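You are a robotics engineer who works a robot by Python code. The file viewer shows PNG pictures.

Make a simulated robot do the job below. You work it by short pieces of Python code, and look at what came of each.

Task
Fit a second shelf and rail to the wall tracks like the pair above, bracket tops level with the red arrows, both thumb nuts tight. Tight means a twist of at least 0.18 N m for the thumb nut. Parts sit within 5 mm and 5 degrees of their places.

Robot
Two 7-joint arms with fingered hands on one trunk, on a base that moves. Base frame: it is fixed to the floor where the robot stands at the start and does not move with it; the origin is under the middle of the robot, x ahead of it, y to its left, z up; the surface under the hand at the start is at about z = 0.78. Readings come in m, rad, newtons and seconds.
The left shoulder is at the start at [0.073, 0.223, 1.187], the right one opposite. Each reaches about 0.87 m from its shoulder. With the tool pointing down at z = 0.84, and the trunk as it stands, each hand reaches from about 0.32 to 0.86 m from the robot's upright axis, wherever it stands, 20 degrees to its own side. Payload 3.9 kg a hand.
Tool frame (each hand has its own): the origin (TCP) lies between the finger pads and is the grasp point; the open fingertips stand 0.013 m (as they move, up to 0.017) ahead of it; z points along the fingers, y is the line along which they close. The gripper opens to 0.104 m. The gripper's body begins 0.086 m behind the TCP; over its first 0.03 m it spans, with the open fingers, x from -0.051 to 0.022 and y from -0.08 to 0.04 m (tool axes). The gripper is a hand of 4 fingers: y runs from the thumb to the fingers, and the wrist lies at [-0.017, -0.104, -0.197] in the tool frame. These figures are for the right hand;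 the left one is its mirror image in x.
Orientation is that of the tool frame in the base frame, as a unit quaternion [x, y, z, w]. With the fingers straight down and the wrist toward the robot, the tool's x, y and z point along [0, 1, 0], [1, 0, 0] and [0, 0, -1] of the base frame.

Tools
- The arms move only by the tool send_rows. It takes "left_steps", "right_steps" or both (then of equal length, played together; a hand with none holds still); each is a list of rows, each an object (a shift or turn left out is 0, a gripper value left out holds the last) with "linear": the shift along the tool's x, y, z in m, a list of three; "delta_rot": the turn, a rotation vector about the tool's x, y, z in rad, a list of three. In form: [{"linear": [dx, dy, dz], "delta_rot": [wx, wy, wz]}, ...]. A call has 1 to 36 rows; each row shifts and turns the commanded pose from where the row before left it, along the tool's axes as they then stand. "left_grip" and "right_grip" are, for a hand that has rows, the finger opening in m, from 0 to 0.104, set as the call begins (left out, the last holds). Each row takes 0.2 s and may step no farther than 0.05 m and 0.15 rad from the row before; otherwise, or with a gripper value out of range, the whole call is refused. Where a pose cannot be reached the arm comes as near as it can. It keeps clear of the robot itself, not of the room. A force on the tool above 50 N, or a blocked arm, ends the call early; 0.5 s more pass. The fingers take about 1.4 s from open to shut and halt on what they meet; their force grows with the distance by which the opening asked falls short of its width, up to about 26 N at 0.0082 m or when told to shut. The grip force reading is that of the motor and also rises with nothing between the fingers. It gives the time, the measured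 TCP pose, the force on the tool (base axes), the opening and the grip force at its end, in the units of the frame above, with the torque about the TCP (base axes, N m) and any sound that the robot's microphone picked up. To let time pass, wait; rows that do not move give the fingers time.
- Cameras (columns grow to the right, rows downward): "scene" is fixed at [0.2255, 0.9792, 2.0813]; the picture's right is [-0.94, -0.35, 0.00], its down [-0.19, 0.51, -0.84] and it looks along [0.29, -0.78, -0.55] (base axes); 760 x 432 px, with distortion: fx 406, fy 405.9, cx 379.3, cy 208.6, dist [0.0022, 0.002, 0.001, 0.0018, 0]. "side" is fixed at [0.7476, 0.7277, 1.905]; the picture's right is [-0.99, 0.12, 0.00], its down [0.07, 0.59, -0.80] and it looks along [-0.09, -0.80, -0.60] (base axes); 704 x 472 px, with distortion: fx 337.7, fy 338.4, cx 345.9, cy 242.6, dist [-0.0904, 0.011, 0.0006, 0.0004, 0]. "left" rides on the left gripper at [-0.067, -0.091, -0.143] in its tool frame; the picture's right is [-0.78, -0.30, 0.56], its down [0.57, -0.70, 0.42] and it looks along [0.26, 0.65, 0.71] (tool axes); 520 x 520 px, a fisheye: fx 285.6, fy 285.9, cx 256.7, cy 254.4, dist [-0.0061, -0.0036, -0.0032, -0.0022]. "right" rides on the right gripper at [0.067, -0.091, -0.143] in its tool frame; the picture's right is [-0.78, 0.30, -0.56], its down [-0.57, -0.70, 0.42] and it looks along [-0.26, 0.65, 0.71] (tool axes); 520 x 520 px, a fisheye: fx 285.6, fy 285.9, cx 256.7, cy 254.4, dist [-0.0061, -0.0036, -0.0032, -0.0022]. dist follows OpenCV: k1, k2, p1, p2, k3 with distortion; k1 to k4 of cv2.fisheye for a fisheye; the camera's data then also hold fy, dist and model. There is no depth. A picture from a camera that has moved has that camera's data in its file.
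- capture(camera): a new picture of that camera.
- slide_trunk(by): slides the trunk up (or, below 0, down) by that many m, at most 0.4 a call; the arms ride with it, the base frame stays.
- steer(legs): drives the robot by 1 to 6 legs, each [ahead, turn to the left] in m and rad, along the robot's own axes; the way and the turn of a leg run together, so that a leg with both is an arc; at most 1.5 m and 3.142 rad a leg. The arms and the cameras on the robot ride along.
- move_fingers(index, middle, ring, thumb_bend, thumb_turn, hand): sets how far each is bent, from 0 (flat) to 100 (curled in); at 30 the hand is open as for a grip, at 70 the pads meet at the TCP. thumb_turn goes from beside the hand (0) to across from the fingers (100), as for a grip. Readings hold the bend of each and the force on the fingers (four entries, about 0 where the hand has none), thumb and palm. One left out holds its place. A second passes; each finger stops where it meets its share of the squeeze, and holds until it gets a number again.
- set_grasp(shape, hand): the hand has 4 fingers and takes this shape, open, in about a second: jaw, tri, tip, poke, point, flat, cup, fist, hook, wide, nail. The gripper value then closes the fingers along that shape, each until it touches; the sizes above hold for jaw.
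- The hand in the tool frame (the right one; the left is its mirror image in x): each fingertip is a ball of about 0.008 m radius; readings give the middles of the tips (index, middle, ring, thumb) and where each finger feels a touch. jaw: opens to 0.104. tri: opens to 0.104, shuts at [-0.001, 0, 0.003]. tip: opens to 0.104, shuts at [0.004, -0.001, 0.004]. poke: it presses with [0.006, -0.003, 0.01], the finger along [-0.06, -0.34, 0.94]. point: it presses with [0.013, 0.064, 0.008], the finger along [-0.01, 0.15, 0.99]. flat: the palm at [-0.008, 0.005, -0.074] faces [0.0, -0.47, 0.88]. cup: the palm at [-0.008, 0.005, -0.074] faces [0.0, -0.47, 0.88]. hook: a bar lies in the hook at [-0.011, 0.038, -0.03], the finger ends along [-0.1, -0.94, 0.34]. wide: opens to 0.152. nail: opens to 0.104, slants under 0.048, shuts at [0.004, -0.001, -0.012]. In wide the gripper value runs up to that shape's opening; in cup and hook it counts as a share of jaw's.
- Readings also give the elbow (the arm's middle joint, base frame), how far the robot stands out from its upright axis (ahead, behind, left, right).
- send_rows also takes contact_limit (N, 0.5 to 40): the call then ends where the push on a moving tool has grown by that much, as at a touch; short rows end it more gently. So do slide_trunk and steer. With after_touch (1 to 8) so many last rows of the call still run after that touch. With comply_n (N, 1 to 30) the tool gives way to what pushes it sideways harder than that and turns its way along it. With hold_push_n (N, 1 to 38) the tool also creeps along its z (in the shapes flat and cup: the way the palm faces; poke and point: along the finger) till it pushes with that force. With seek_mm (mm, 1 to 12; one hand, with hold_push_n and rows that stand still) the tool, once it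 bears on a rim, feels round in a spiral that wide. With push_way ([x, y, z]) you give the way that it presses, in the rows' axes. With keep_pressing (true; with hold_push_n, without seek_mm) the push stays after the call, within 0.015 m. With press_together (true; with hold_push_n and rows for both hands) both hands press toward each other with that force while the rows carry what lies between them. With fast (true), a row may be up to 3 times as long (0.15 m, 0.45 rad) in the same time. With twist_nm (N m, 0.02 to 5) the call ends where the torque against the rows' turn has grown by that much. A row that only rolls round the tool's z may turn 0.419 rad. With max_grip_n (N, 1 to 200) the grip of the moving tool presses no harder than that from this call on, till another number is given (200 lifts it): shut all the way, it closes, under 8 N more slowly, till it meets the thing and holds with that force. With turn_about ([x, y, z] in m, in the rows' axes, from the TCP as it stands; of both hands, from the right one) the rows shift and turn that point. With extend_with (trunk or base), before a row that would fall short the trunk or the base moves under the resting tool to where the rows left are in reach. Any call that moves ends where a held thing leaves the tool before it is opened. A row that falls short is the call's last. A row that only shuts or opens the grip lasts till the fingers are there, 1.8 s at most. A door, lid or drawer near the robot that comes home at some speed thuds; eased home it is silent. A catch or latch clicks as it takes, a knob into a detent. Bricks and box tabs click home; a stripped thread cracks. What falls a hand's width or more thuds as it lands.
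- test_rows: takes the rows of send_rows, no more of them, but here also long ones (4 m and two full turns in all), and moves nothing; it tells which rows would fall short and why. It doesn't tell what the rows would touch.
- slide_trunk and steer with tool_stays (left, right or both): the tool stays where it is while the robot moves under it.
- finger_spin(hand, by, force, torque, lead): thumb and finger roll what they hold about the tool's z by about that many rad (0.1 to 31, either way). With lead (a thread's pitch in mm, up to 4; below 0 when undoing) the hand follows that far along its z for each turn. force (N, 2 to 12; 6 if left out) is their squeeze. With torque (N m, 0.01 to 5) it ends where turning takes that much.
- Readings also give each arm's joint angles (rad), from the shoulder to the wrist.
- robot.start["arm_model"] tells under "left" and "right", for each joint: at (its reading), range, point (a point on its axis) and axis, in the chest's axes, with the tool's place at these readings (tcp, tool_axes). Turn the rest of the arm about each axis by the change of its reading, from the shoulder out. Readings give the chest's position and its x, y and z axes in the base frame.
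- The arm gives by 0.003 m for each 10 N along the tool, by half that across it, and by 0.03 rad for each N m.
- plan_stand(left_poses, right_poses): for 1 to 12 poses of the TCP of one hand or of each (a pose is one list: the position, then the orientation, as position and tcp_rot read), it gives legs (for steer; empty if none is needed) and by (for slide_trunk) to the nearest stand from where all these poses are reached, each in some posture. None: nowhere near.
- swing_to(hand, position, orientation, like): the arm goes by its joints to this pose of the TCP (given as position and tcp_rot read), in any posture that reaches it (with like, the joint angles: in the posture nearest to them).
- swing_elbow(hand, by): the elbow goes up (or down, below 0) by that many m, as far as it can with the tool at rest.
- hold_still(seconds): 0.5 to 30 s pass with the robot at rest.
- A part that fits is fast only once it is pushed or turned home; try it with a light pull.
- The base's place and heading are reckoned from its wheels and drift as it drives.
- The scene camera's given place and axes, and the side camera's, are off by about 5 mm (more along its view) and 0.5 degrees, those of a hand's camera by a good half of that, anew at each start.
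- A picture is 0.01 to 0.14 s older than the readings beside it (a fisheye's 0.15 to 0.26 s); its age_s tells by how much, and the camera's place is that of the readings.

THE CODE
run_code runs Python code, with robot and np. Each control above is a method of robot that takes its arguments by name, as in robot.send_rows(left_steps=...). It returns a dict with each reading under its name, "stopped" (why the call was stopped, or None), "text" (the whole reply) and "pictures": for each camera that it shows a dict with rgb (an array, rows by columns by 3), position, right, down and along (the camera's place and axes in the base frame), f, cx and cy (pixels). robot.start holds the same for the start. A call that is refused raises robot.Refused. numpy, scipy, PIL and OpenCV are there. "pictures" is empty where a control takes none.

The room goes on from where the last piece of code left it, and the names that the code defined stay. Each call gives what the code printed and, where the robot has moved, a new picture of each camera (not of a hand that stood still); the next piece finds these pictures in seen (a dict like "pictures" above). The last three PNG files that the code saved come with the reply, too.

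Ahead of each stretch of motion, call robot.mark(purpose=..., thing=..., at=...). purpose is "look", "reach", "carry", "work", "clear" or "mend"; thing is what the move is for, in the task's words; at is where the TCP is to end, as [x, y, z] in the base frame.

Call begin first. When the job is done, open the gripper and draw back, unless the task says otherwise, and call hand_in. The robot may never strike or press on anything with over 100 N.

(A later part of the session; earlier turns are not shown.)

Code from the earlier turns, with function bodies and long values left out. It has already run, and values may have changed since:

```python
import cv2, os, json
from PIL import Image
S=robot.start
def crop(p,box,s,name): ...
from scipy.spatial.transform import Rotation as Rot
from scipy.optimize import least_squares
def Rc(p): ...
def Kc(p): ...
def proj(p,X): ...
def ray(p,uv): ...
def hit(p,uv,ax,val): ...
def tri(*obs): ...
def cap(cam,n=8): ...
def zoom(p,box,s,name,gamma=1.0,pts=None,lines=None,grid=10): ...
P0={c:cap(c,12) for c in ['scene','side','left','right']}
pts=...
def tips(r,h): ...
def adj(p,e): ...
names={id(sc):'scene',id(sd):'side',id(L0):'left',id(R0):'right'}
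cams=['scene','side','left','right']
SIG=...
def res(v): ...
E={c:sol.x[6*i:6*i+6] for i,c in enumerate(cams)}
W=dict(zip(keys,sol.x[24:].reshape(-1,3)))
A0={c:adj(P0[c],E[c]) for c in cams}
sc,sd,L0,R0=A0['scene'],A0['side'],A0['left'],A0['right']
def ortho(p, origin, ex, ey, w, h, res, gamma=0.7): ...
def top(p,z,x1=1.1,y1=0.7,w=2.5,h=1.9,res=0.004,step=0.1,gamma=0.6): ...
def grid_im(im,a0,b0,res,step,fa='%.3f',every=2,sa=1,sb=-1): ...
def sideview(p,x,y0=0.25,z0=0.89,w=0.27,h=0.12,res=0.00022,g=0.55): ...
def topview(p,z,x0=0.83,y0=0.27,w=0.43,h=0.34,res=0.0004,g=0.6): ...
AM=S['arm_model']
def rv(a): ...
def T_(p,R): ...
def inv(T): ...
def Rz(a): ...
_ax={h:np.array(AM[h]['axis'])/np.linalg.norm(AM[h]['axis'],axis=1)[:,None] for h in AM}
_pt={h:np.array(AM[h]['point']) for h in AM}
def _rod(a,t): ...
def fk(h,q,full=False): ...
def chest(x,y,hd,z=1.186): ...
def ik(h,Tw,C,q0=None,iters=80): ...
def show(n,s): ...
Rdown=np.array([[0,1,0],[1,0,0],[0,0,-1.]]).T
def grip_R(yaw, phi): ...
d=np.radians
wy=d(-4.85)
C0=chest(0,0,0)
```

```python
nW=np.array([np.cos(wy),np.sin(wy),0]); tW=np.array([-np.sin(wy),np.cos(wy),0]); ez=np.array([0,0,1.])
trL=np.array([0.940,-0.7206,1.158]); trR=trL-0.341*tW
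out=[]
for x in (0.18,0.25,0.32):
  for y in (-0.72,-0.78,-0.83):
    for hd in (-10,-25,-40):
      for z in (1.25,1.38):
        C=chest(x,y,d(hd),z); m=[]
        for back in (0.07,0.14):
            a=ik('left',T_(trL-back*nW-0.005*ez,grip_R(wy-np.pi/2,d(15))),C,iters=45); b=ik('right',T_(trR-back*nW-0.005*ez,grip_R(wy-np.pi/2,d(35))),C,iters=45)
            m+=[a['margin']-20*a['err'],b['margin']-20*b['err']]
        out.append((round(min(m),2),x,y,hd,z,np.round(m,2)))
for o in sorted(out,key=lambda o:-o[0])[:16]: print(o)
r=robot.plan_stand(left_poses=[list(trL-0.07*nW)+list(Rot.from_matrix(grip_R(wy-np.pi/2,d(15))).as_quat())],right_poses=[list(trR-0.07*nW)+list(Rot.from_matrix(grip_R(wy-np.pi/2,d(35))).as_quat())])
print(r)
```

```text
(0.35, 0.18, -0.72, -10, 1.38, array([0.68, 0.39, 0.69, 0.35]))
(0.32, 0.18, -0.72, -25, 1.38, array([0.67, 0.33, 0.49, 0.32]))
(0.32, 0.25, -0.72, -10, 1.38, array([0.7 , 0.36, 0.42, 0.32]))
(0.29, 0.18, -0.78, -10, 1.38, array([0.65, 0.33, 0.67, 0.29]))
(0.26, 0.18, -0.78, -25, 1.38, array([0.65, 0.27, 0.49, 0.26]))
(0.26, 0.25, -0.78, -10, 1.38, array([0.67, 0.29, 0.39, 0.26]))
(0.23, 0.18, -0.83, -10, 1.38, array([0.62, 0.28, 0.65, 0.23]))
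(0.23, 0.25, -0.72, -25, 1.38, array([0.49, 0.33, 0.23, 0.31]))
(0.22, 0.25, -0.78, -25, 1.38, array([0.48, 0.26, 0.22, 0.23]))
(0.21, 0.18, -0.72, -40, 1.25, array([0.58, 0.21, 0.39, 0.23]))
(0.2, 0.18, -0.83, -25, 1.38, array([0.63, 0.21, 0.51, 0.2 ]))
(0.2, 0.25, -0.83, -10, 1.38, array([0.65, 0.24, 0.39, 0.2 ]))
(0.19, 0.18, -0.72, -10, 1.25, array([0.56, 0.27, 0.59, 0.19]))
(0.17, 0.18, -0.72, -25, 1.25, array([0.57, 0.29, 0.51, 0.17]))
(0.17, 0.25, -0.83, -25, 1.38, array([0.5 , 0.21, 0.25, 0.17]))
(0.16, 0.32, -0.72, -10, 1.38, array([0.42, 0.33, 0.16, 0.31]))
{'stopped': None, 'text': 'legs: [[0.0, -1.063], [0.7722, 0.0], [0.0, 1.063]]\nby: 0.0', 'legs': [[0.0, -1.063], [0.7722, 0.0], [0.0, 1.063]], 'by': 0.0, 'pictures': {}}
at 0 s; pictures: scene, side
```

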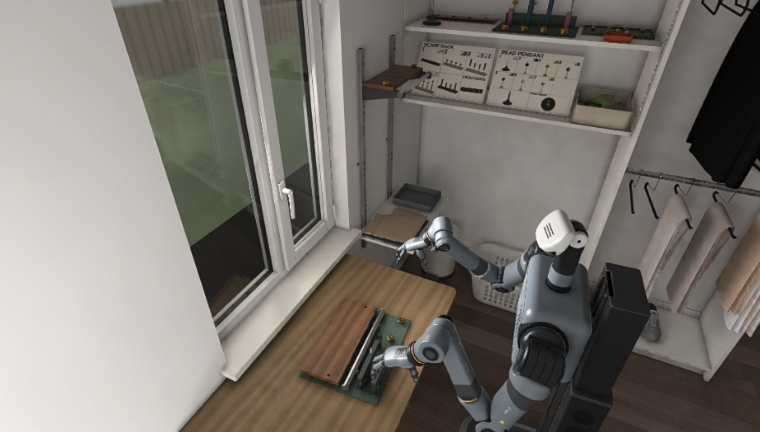

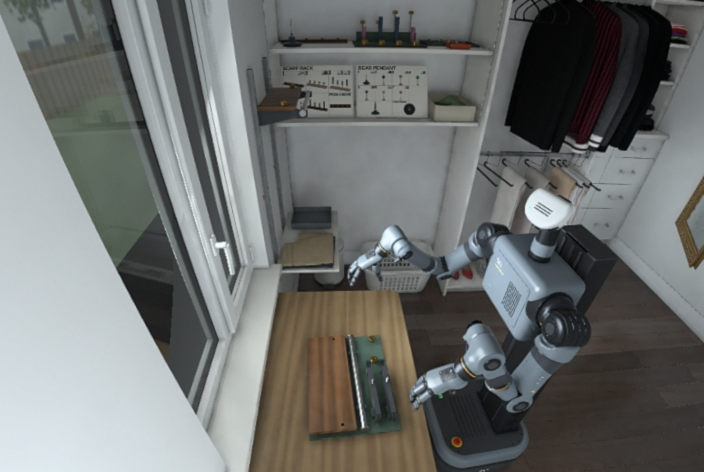

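```python
from scipy.interpolate import CubicSpline
from scipy.spatial.transform import RotationSpline, Slerp
ST=dict(S); LOG=[]
def pose(h,r=None):
    r=r or ST; return T_(r[h+'_position'],Rot.from_quat(r[h+'_tcp_rot']).as_matrix())
CMD={h:pose(h) for h in ('left','right')}
def upd(r):
    for k,v in r.items():
        if k!='pictures': ST[k]=v
    LOG.append({k:v for k,v in r.items() if k!='pictures'}); return r
def brief(r,hands=('left','right')):
    print('t',r.get('clock'),'stopped:',r['stopped'],'| base',r.get('robot x, y, heading'),'chest',r.get('chest position'))
    for h in hands:
        if h+'_position' in r:
            e=inv(CMD[h])@pose(h,r)
            print(h,r[h+'_position'],'dev',np.round((pose(h,r)[:3,3]-CMD[h][:3,3])*1e3,1),np.round(np.degrees(Rot.from_matrix(e[:3,:3]).as_rotvec()),1),'F',r[h+'_wrist_force'],'M',r[h+'_ft_torque'],'open',r[h+'_opening'],'grip',r[h+'_gripper_force'],'ff',r[h+'_finger forces'],'q',np.round(r[h+'_joint angles'],2))
    known=set(S.keys())
    for k in r:
        if k not in known: print('  ',k,':',r[k])
def dense(Ts,blend=0.5,N=400):
    # smooth curve through waypoints: corners are rounded by quadratic blends
    Ts=list(Ts); P=np.array([T[:3,3] for T in Ts]); Rr=Rot.from_matrix([T[:3,:3] for T in Ts])
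    seg=np.array([max(np.linalg.norm(P[i+1]-P[i]),0.3*(Rr[i].inv()*Rr[i+1]).magnitude(),1e-5) for i in range(len(P)-1)])
    s=np.r_[0,np.cumsum(seg)]; u=np.linspace(0,s[-1],N)
    p=np.stack([np.interp(u,s,P[:,k]) for k in range(3)],1); R=Slerp(s,Rr)(np.clip(u,0,s[-1]))
    for i in range(1,len(P)-1):
        b=min(blend*seg[i-1],blend*seg[i],0.08); m=np.abs(u-s[i])<b
        if not m.any(): continue
        w=((u[m]-s[i]+b)/(2*b))[:,None]
        a=P[i]+(P[i-1]-P[i])*b/seg[i-1]; c=P[i]+(P[i+1]-P[i])*b/seg[i]
        p[m]=(1-w)**2*a+2*w*(1-w)*P[i]+w**2*c
    return u,p,R
def nrows(Ts,v=0.03,w=0.10):
    u,p,R=dense(Ts); c=np.maximum(np.linalg.norm(np.diff(p,axis=0),axis=1)/v,(R[:-1].inv()*R[1:]).magnitude()/w).sum()
    return max(2,int(np.ceil(c))+1)
def path(Ts,n=None,v=0.03,w=0.10,ease=0.25):
    n=n or nrows(Ts,v,w); u,p,R=dense(Ts)
    c=np.r_[0,np.cumsum(np.maximum(np.linalg.norm(np.diff(p,axis=0),axis=1)/v,(R[:-1].inv()*R[1:]).magnitude()/w)+1e-9)]
    t=(np.arange(n)+.5)/n; sp=np.minimum(1,np.minimum(t,1-t)/ease) if ease else np.ones(n); f=np.cumsum(sp)/sp.sum()
    uu=np.clip(np.interp(f*c[-1],c,u),0,u[-1]); pp=np.stack([np.interp(uu,u,p[:,k]) for k in range(3)],1); RR=Slerp(u,R)(uu).as_matrix()
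    return [T_(a,b) for a,b in zip(pp,RR)]
def rows(T0,Ts):
    o=[]
    for T in Ts:
        D=inv(T0)@T; o.append({'linear':D[:3,3].tolist(),'delta_rot':Rot.from_matrix(D[:3,:3]).as_rotvec().tolist()}); T0=T
    return o
def mk(left=None,right=None,n=None,**kw):
    W_={h:([CMD[h]]+(x if isinstance(x,list) else [x])) for h,x in (('left',left),('right',right)) if x is not None}
    n=n or max(nrows(x,kw.get('v',0.03),kw.get('w',0.10)) for x in W_.values())
    return {h:path(x,n,**kw) for h,x in W_.items()}
def test(pl):
    r=robot.test_rows(**{h+'_steps':rows(CMD[h],x) for h,x in pl.items()}); print('test:',len(list(pl.values())[0]),'rows',r['text']); return r
def play(pl,quiet=False,**kw):
    r=upd(robot.send_rows(**{h+'_steps':rows(CMD[h],x) for h,x in pl.items()},**kw))
    for h,x in pl.items():
        CMD[h]=x[-1].copy()
    if not quiet: brief(r,list(pl))
    if r['stopped'] or 'hold_push_n' in kw or 'comply_n' in kw:
        for h in pl: CMD[h]=pose(h,r)
    return r
def sh(T,v): T=T.copy(); T[:3,3]+=np.array(v,float); return T
SNAP={}
def snap(name,cs=('left','right'),n=6):
    SNAP[name]={c:cap(c,n) for c in cs}; SNAP[name]['st']=dict(ST); SNAP[name]['cmd']={h:CMD[h].copy() for h in CMD}
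    return [adj(SNAP[name][c],E[c]) for c in cs]
SNAP['0']=dict(P0); SNAP['0']['st']=dict(S)
gL=T_([0.5325,0.148,0.829],grip_R(d(-0.35),d(15)))
gR=T_([0.5835,0.155,0.830],grip_R(d(-0.35),d(35)))
preL=sh(gL,[0,0,0.065])
midR=sh(gR,[-0.01,-0.19,0.10])
pl=mk(left=[sh(preL,[0,0,0.04]),preL],right=midR)
t=test(pl)
```

```text
test: 9 rows every row is in reach
left fingertips at the last pose, as now bent (base frame): [[0.592, 0.136, 0.888], [0.593, 0.158, 0.893], [0.593, 0.18, 0.903], [0.473, 0.148, 0.893]]
right fingertips at the last pose, as now bent (base frame): [[0.633, -0.024, 0.935], [0.634, -0.042, 0.921], [0.633, -0.064, 0.91], [0.514, -0.034, 0.93]]
at 0 s; pictures: scene, side
```

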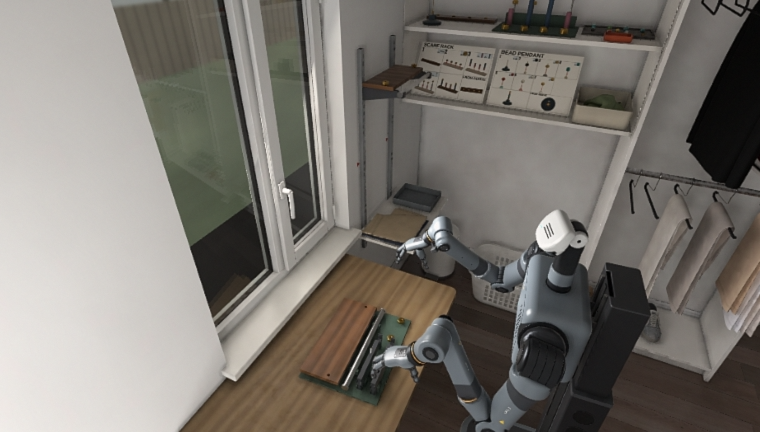

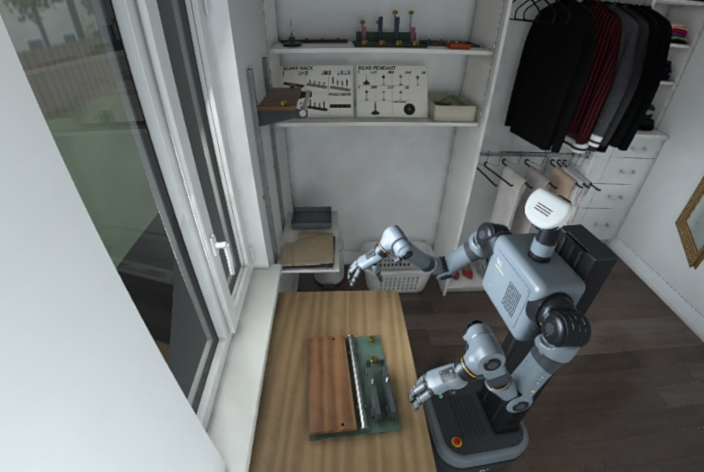

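```python
midR=sh(gR,[-0.01,-0.215,0.09])
pl=mk(left=[sh(preL,[0,0,0.04]),preL],right=midR)
robot.mark(purpose='reach',thing='bracket',at=preL[:3,3].tolist())
r=play(pl,left_grip=0.034,right_grip=0.04)
print(r['left_fingertips'],r['right_fingertips'],r['left_bend'])
L1,R1,sd1,sc1=snap('1',('left','right','side','scene'))
zoom(L1,(140,100,460,420),3.4,'a.png',0.6,grid=20)
zoom(R1,(0,60,360,420),3,'b.png',0.6,grid=20)
zoom(sd1,(340,320,460,430),9,'c.png',0.6)
```

```text
t 2.2 stopped: None | base [0.0017, 0.0016, 0.001] chest [0.0002, -0.0011, 1.1864]
left [0.5333, 0.1448, 0.8944] dev [ 0.8 -3.2  0.4] [ 0.   0.1 -0. ] F [-1.6, -0.3, 0.0] M [0.01, 0.0, 0.02] open 0.0337 grip 0.0 ff [0.0, 0.0, 0.0, 0.0, 0.0, 0.0] q [ 0.25  0.22 -0.54  2.01 -0.23 -1.68  0.47]
right [0.576, -0.0608, 0.9184] dev [ 2.5 -0.8 -1.6] [ 0.2 -0.3 -0.1] F [-0.7, 0.1, 0.1] M [0.01, 0.01, 0.01] open 0.0389 grip 0.1 ff [0.1, 0.0, 0.0, 0.0, 0.0, 0.1] q [ 0.23  0.22 -0.3   2.01  0.44 -1.29  0.74]
   left joints allow a turn about the tool's z of : [4.189, -1.047]
   right joints allow a turn about the tool's z of : [1.222, -3.665]
[[-0.0088, 0.0249, 0.0043], [0.0114, 0.025, 0.0032], [0.032, 0.0248, 0.0], [-0.0001, -0.0262, 0.0032]] [[0.0085, 0.0273, 0.0045], [-0.011, 0.0279, 0.004], [-0.0313, 0.028, 0.0005], [-0.0007, -0.0281, 0.003]] [57.0, 57.0, 57.0, 57.0, 100.0]
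at 2 s; pictures: scene, right, left, side, a.png, b.png, c.png
```

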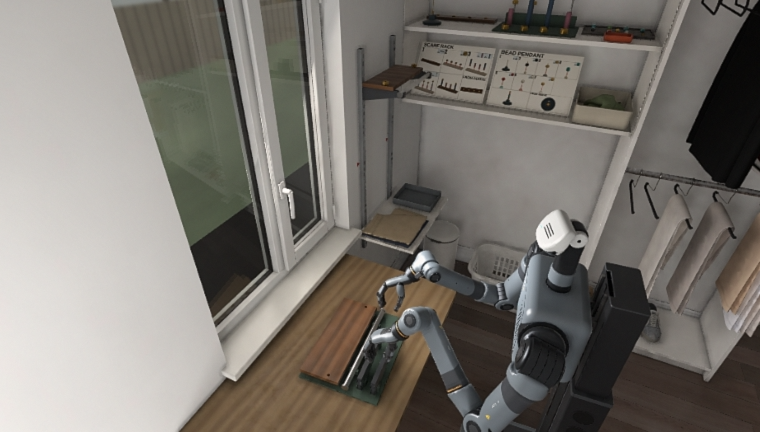

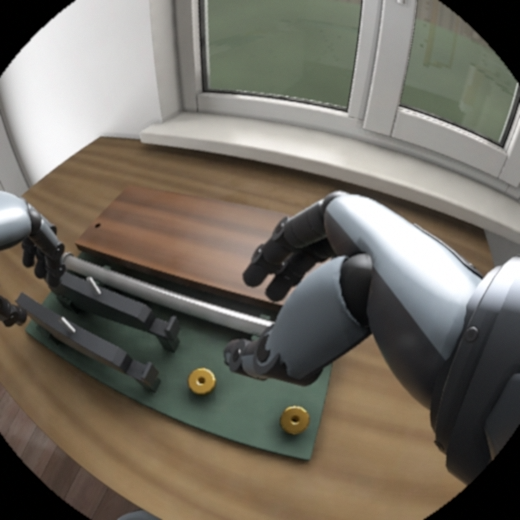

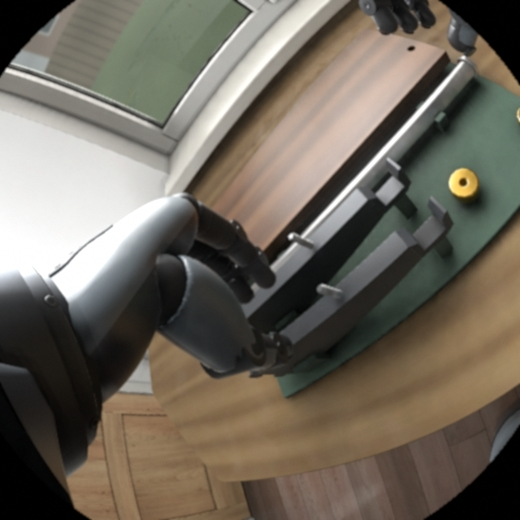

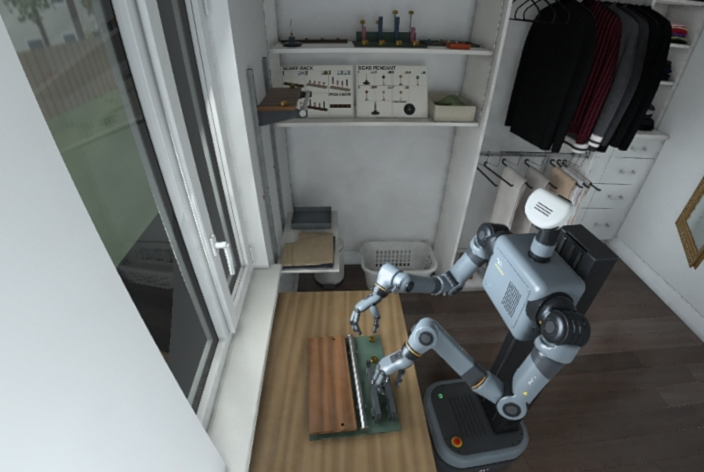

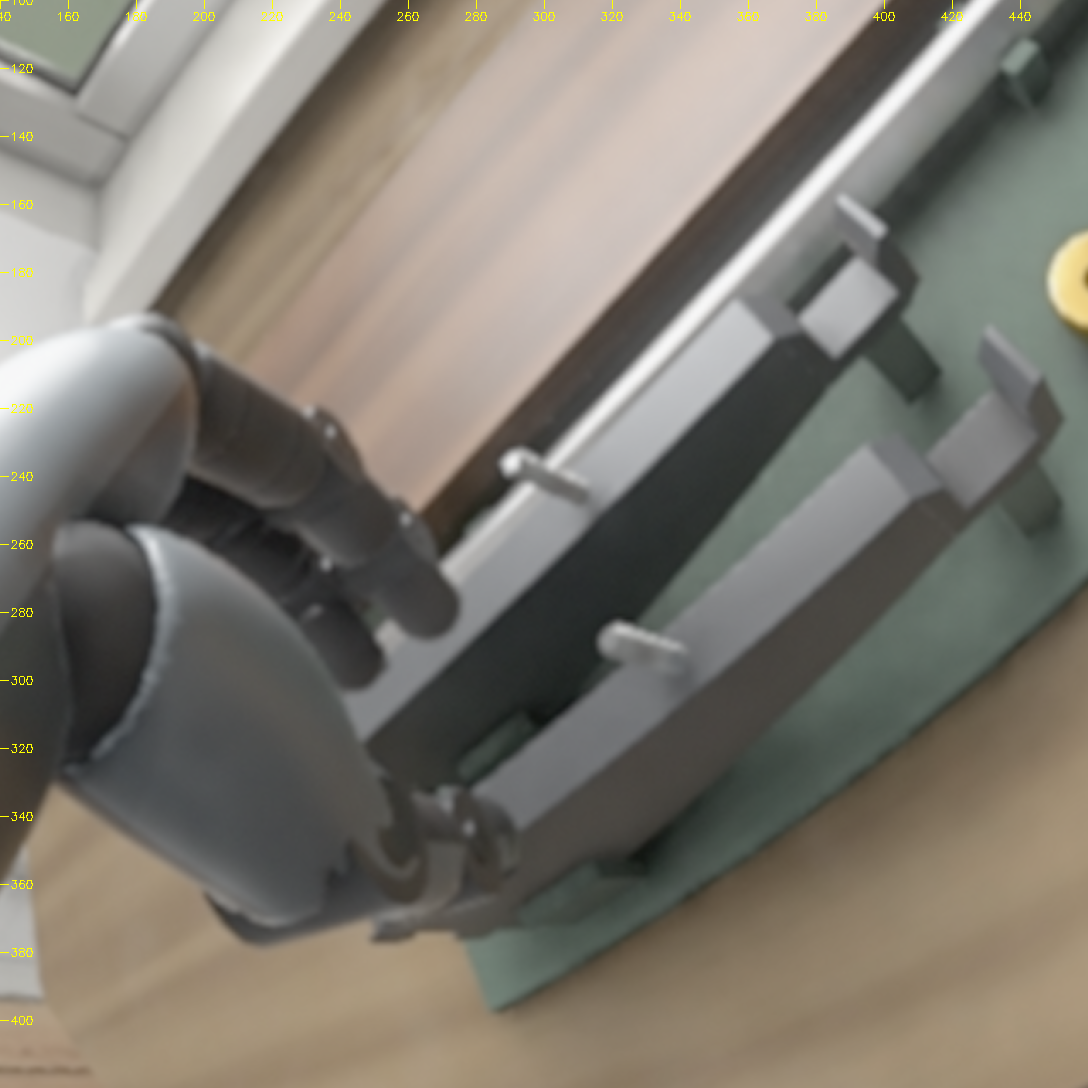

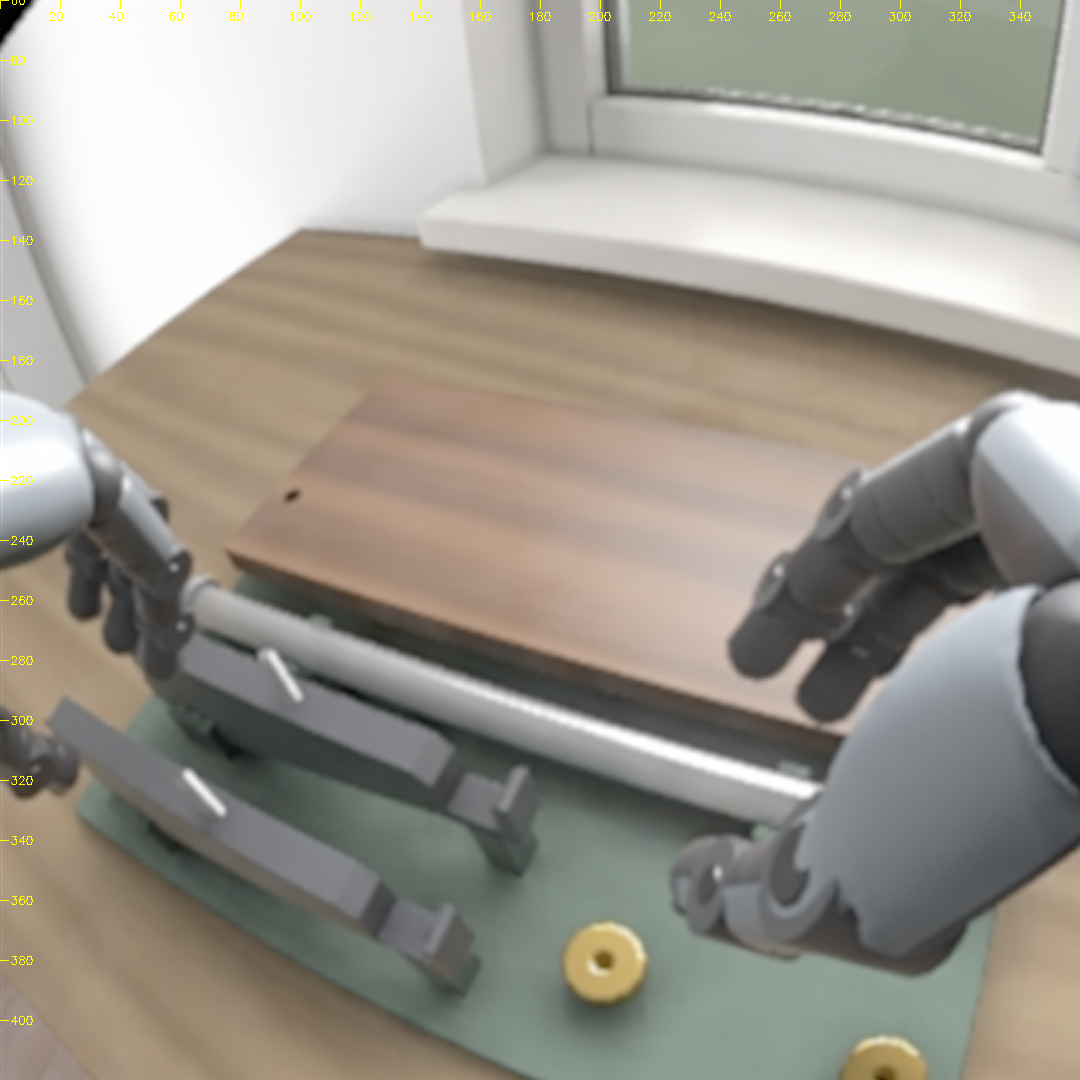

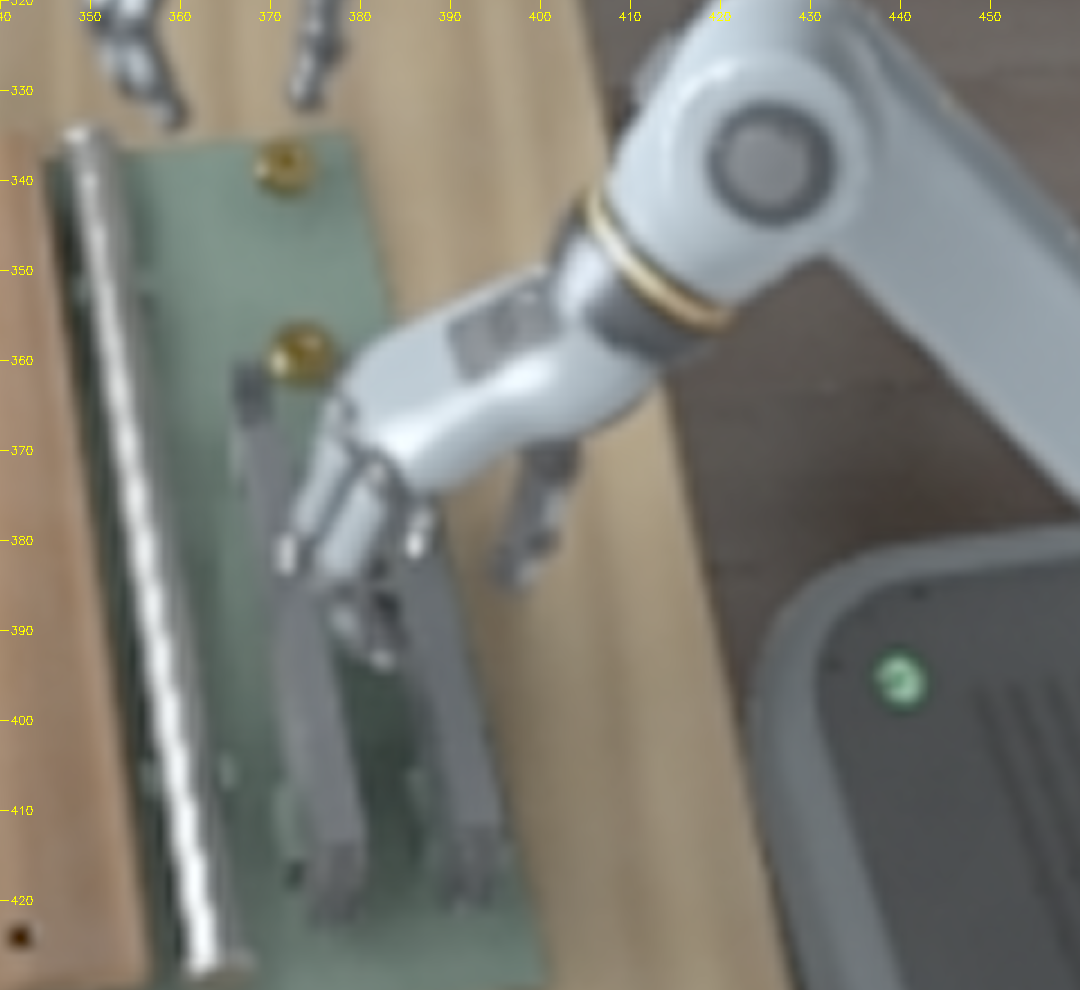

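```python
def camT(p): return T_(p['position'],Rc(p))
for n in ('0','1'):
    for h in ('left','right'):
        D=inv(pose(h,SNAP[n]['st']))@camT(SNAP[n][h]); print(n,h,D[:3,3],Rot.from_matrix(D[:3,:3]).as_rotvec())
        st=SNAP[n]['st']; Cc=T_(st['chest position'],np.array(st['chest axes']).T); F=Cc@fk(h,st[h+'_joint angles']); print('   fk-read',(F[:3,3]-pose(h,st)[:3,3])*1e3)
def montage(items,name,r=12,s=10,cols=5,gamma=0.6):
    ims=[]
    for lab,p,X in items:
        c=proj(p,X)[0] if len(X)==3 else np.array(X,float); x0,y0=int(round(c[0]))-r,int(round(c[1]))-r
        im=zoom(p,(x0,y0,x0+2*r,y0+2*r),s,None,gamma,pts=[X] if len(X)==3 else None,grid=5)
        cv2.putText(im,'%s %.1f,%.1f'%(lab,c[0],c[1]),(4,2*r*s-6),0,.42,(0,255,0),1); im[-1]=0; im[:,-1]=0; ims.append(im)
    while len(ims)%cols: ims.append(np.zeros_like(ims[0]))
    Image.fromarray(np.vstack([np.hstack(ims[i:i+cols]) for i in range(0,len(ims),cols)])).save(name)
montage([('L '+k,L1,W[k]) for k in ('holeR','nut2','matNL','studA','studB','shNR')]+[('R '+k,R1,W[k]) for k in ('holeL','nut1','nut2','matNL','matNR','studA','studB','shNL','shFL')],'a.png')
```

```text
0 left [-0.0691 -0.0895 -0.1431] [-0.6273 -0.8198 -2.4401]
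   fk-read [ 0.0241 -1.4444 -0.8872]
0 right [ 0.0662 -0.0886 -0.1429] [-0.6289  0.8187  2.4397]
   fk-read [ 0.7193 -0.6089  0.2167]
1 left [-0.0661 -0.09   -0.1438] [-0.6284 -0.822  -2.4416]
   fk-read [-0.3692  0.0442 -1.3974]
1 right [ 0.0654 -0.091  -0.1436] [-0.6258  0.8197  2.4411]
   fk-read [-0.9215 -1.1338 -1.3614]
at 2 s; pictures: a.png
```

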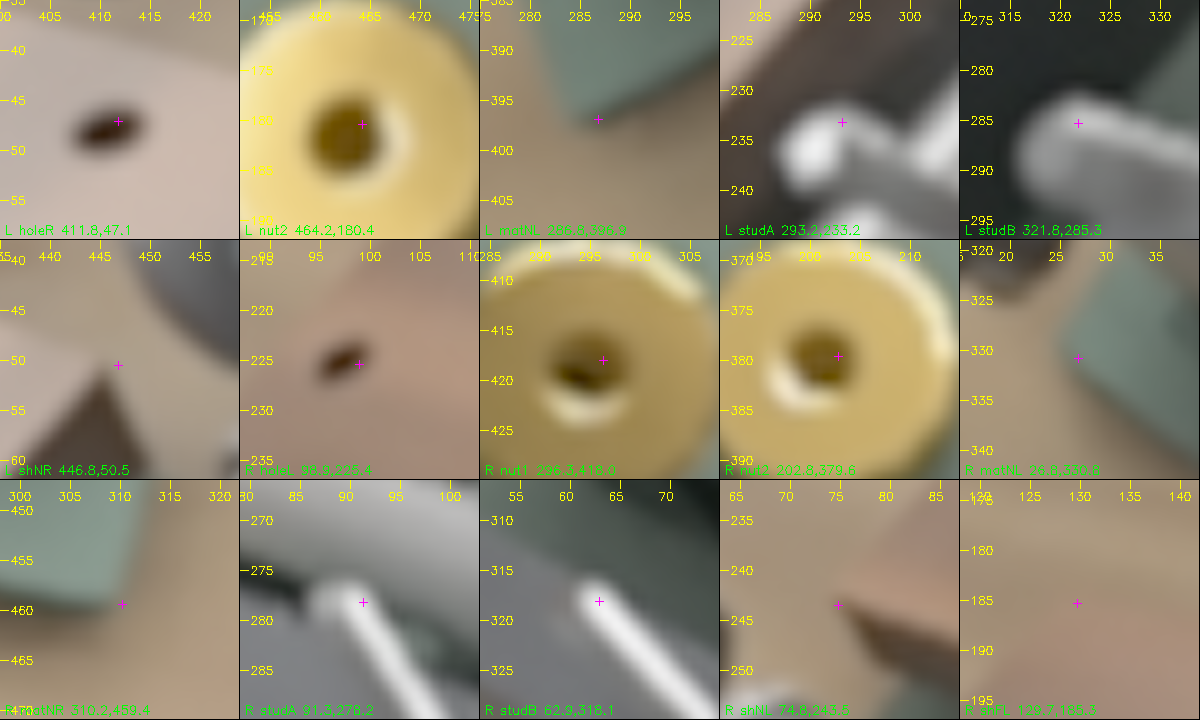

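```python
OBS=[]  # (snap, cam, key, uv)
for k,v in pts.items():
    for p,uv in v: OBS.append(('0',names[id(p)],k,uv))
OBS=[o for o in OBS if not (o[2] in('matNL','matNR','shNR') and o[1]=='side')]
OBS+=[('1','left','holeR',(410.8,48.0)),('1','left','nut2',(462.7,181.6)),('1','left','matNL',(284.6,397.4)),('1','left','studA',(290.2,236.0)),('1','left','studB',(319.5,288.4)),('1','left','shNR',(445.3,50.8)),
 ('1','right','holeL',(97.3,225.1)),('1','right','nut1',(294.8,418.4)),('1','right','nut2',(201.1,379.9)),('1','right','matNR',(309,459.5)),('1','right','studA',(88.7,277.8)),('1','right','studB',(61.3,317.8)),('1','right','shNL',(74.8,243.3)),('1','right','matNL',(25,331))]
def bundle(OBS,W0,extra=None,psig=(0.0004,0.0008),drift={}):
    ks=sorted({o[2] for o in OBS}); vs=sorted({(o[0],o[1]) for o in OBS if o[1] in('left','right')}); gs=sorted(set(drift.values()))
    def unpack(v):
        E_={c:v[6*i:6*i+6] for i,c in enumerate(cams)}; j=24
        N={s:v[j+6*i:j+6*i+6] for i,s in enumerate(vs)}; j+=6*len(vs)
        G={g:v[j+3*i:j+3*i+3] for i,g in enumerate(gs)}; j+=3*len(gs)
        return E_,N,G,dict(zip(ks,v[j:].reshape(-1,3)))
    grp={}
    for o in OBS: grp.setdefault((o[0],o[1]),[]).append(o)
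    def reproj(v):
        E_,N,G,X=unpack(v); out=[]
        for (s,c),os_ in grp.items():
            p=adj(SNAP[s][c],E_[c]+N.get((s,c),0))
            if s in drift and c in('left','right'):
                g=G[drift[s]]; b=np.r_[SNAP[s]['st']['robot x, y, heading'][:2],0]
                p['position']=Rz(g[2])@(p['position']-b)+b+[g[0],g[1],0]
                for a in('right','down','along'): p[a]=Rz(g[2])@p[a]
            out.append(proj(p,[X[o[2]] for o in os_])-np.array([o[3] for o in os_]))
        return out
    def res(v):
        E_,N,G,X=unpack(v); r=[np.concatenate(reproj(v)).ravel()/0.35]
        r+=[E_[c]/SIG[c] for c in cams]+[N[s]/np.repeat(psig,3) for s in vs]+[G[g]/[.03,.03,.04] for g in gs]
        if extra: r.append(np.array(extra(X)))
        return np.concatenate(r)
    v0=np.r_[np.concatenate([E[c] for c in cams]),np.zeros(6*len(vs)+3*len(gs)),np.concatenate([W0[k] for k in ks])]
    s=least_squares(res,v0,loss='soft_l1',x_scale=0.001)
    E_,N,G,X=unpack(s.x)
    for (key,os_),e in zip(grp.items(),reproj(s.x)):
        print(key,'rms %.2f'%np.sqrt((e**2).mean()),[(o[2],np.round(x,1).tolist()) for o,x in zip(os_,e) if np.abs(x).max()>0.7],np.round(N[key]*1e3,1) if key in N else '')
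    return E_,N,G,X
def ex0(X):
    r=[(X[a][2]-X[b][2])/.0007 for a,b in [('trLtop','trRtop'),('unutL','unutR'),('holeL','holeR'),('arrL','arrR'),('matNL','matNR'),('shNL','shFL'),('studA','studB'),('nut1','nut2'),('shNL','holeL'),('shNR','holeR')]]
    return r
E,N_,G_,W2=bundle(OBS,W,ex0); W.update(W2)
print(E)
for k in W: print(k,W[k])
```

```text
('0', 'scene') rms 0.15 [] 
('0', 'side') rms 0.17 [] 
('0', 'left') rms 0.13 [] [-0.2  0.1  0.1 -0.1 -0.3 -0.2]
('0', 'right') rms 0.11 [] [-0.1 -0.  -0.1  0.  -0.1  0.2]
('1', 'left') rms 0.23 [] [ 0.1 -0.2 -0.1 -0.   0.2  0.1]
('1', 'right') rms 0.27 [('shNL', [-0.8, 0.0])] [ 0.1  0.   0.1  0.   0.2 -0.1]
{'scene': array([-0.    , -0.0003,  0.0033, -0.0023,  0.0004, -0.0051]), 'side': array([ 0.0016, -0.0007,  0.0003,  0.0069,  0.0022, -0.0033]), 'left': array([-0.0013, -0.0014, -0.0054, -0.0024, -0.0017, -0.001 ]), 'right': array([ 0.0006, -0.0003, -0.0017,  0.0007,  0.001 ,  0.0031])}
holeR [ 0.6931 -0.1156  0.8173]
holeL [0.6949 0.224  0.8174]
nut1 [ 0.5386 -0.1133  0.8029]
nut2 [ 0.549  -0.0169  0.8031]
matNL [0.5049 0.248  0.7859]
matNR [ 0.5033 -0.1391  0.7858]
studA [0.5799 0.1101 0.8753]
studB [0.5297 0.1101 0.875 ]
shNR [ 0.6502 -0.1299  0.8163]
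shNL [0.6509 0.2395 0.8169]
shFR [ 0.7973 -0.1308  0.8173]
shFL [0.8001 0.2386 0.817 ]
trLtop [ 0.951  -0.7175  1.6995]
trRtop [ 0.9226 -1.0596  1.6995]
unutL [ 0.8302 -0.7046  1.5688]
unutR [ 0.8009 -1.0437  1.5689]
ushFL [ 0.7836 -0.6816  1.5622]
ushFR [ 0.7579 -1.0534  1.5584]
ushBL [ 0.9362 -0.6975  1.5595]
urailL [ 0.7566 -0.6852  1.5304]
ubrbot [ 0.9392 -0.7045  1.4798]
arrL [ 0.9593 -0.6758  1.1618]
arrR [ 0.9316 -1.0205  1.1618]
trayFL [ 0.6347 -0.9319  0.832 ]
trayFR [ 0.6184 -1.1361  0.8257]
lowFL [ 0.6242 -0.5797  0.7783]
at 2 s; pictures: none, as the robot has not moved
```

```python
def view(n,c): return adj(SNAP[n][c],E[c])
NOM={'left':T_([-0.067,-0.091,-0.143],rv([-0.628,-0.821,-2.441])),'right':T_([0.067,-0.091,-0.143],rv([-0.628,0.820,2.4405]))}
def tcp_cam(n,h): return camT(SNAP[n][h])@inv(NOM[h])
L1,R1,sd1,sc1=[view('1',c) for c in ('left','right','side','scene')]
TL=tcp_cam('1','left'); TR=tcp_cam('1','right'); print(TL[:3,3],TR[:3,3])
def toolplane(p,T,x,w=0.16,h=0.16,res=0.0003,y0=-0.08,z0=-0.13,g=0.5):
    return grid_im(ortho(p,(T@[x,y0,z0,1])[:3],T[:3,1],T[:3,2],w,h,res,g),y0,z0,res,0.01,sa=1,sb=1)
Image.fromarray(np.vstack([np.hstack([toolplane(L1,TL,-0.009),toolplane(R1,TL,-0.009)]),np.hstack([toolplane(R1,TR,0.009),toolplane(sc1,TL,0.03)])])).save('a.png')
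Image.fromarray(np.vstack([sideview(L1,0.5205),sideview(view('0','left'),0.5205)])).save('b.png')
Image.fromarray(np.vstack([topview(p,0.848,x0=0.61,y0=0.24,w=0.24,h=0.11,res=0.00028) for p in (view('0','left'),L1,R1)])).save('c.png')
```

```text
[0.5343 0.1455 0.8955] [ 0.576  -0.0622  0.9179]
at 2 s; pictures: a.png, b.png, c.png
```

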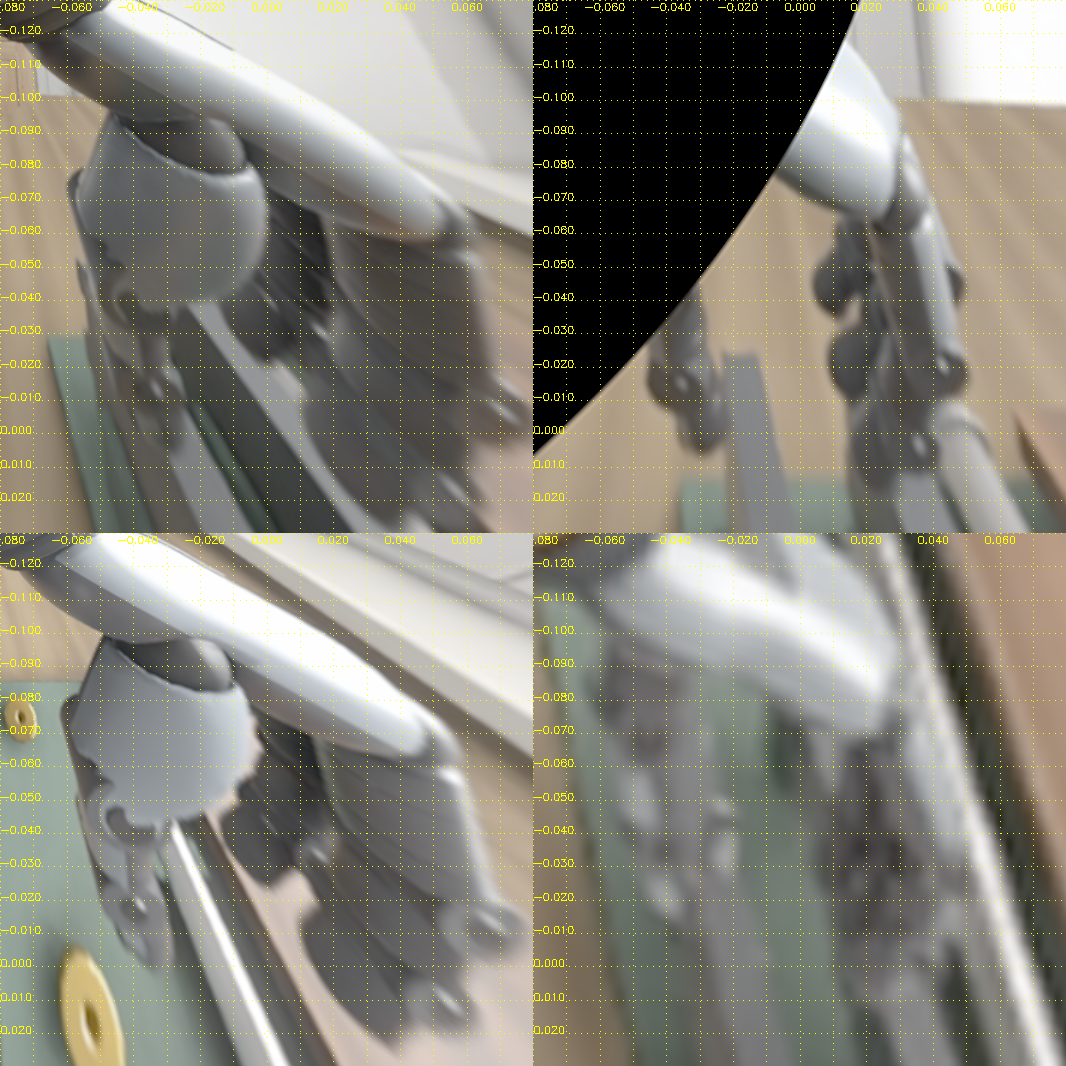

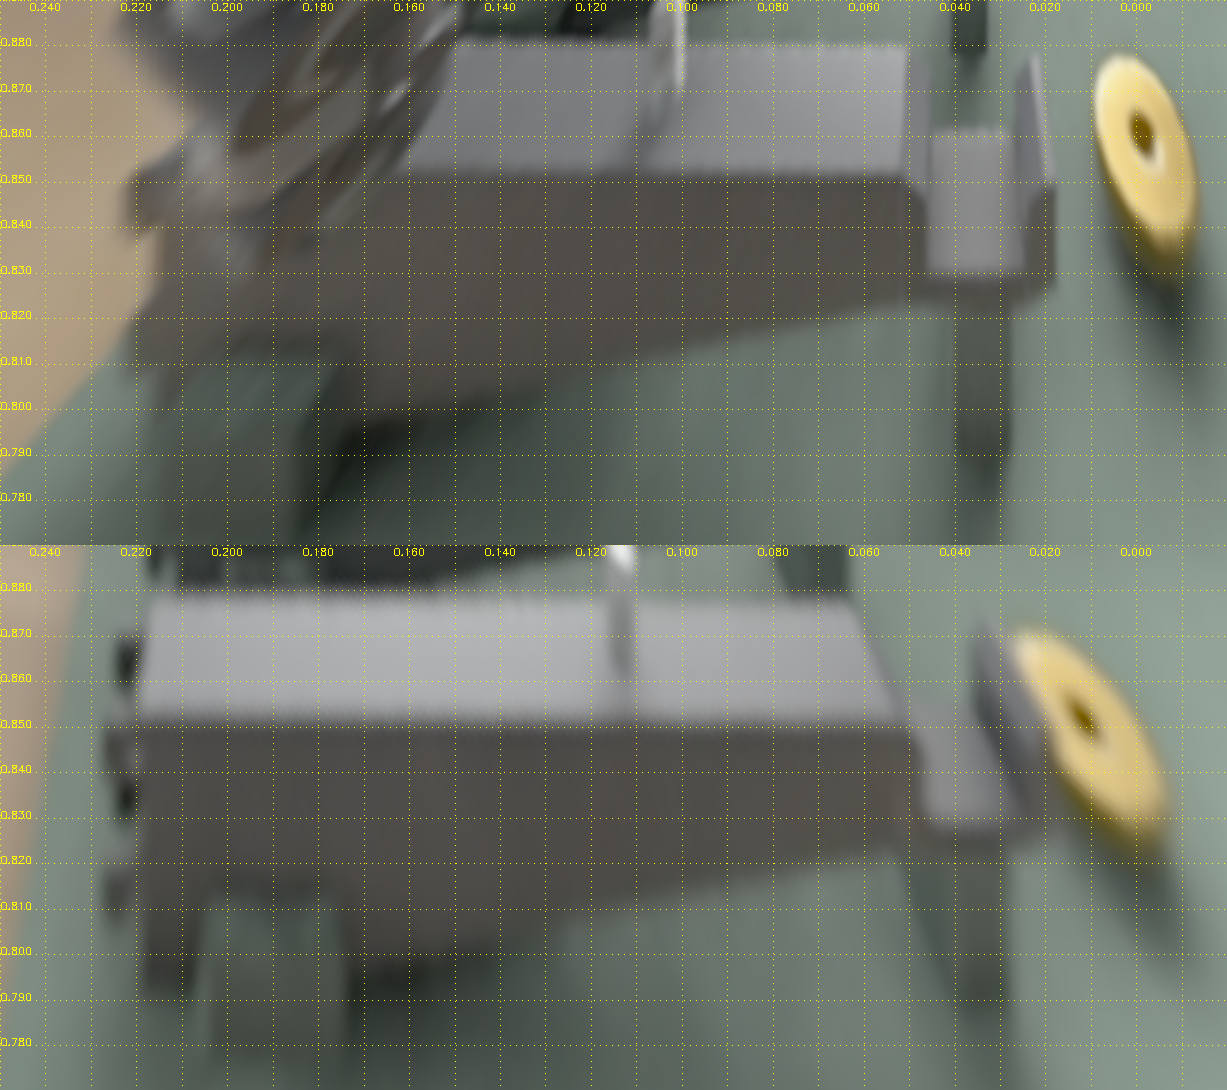

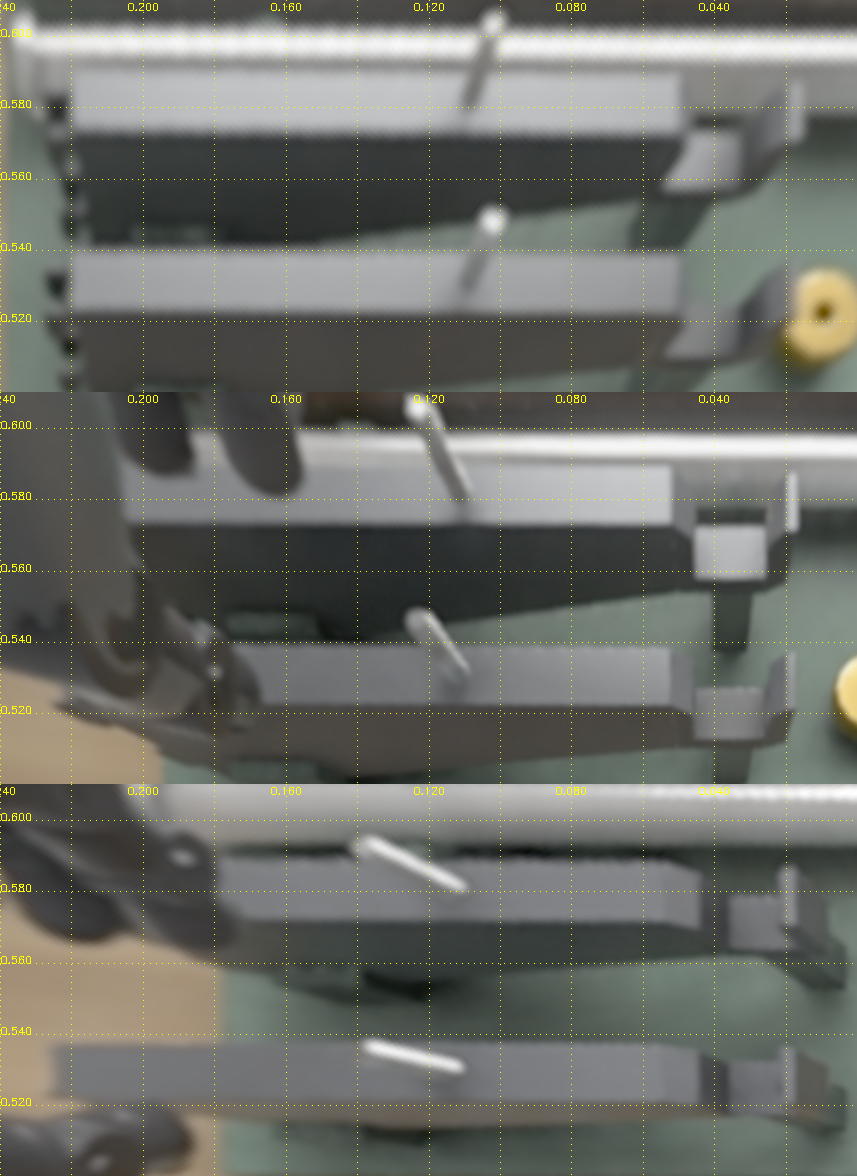

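```python
CMD['left'][:3,3]+=np.array([1.4,-2.5,0.4])*1e-3; CMD['right'][:3,3]+=np.array([2.2,-1.3,-1.0])*1e-3
gL=T_([0.528,0.147,0.836],grip_R(d(-0.3),d(15)))
robot.mark(purpose='reach',thing='bracket',at=gL[:3,3].tolist())
pl=mk(left=[sh(gL,[0,0,0.03]),gL],n=8,ease=0)
r=play(pl,left_grip=0.029,contact_limit=5)
L2,R2,sd2=snap('2',('left','right','side'))
print(tcp_cam('2','left')[:3,3],r['left_fingertips'])
zoom(L2,(180,180,420,420),4.4,'a.png',0.55,grid=20)
zoom(R2,(0,200,200,400),5,'b.png',0.55,grid=20)
```

```text
t 5.1 stopped: None | base [0.0017, 0.0016, 0.001] chest [0.0002, 0.0006, 1.1868]
left [0.5266, 0.1475, 0.8349] dev [-1.4  0.5 -1.1] [-0.4  0.2 -0. ] F [-4.3, 1.1, 2.9] M [0.01, -0.24, 0.04] open 0.0293 grip 0.1 ff [0.0, 4.5, 0.0, 0.0, 0.0, 0.0] q [ 0.16  0.26 -0.58  1.95 -0.27 -1.52  0.54]
   left_touch : [None, [0.0093, 0.0483, -0.0156], None, None]
   left joints allow a turn about the tool's z of : [4.189, -1.222]
[0.5277 0.1483 0.8359] [[-0.0091, 0.0225, 0.0041], [0.0107, 0.0193, 0.0039], [0.0318, 0.0215, 0.0004], [0.0006, -0.0236, 0.0031]]
at 5 s; pictures: scene, left, side, a.png, b.png
```

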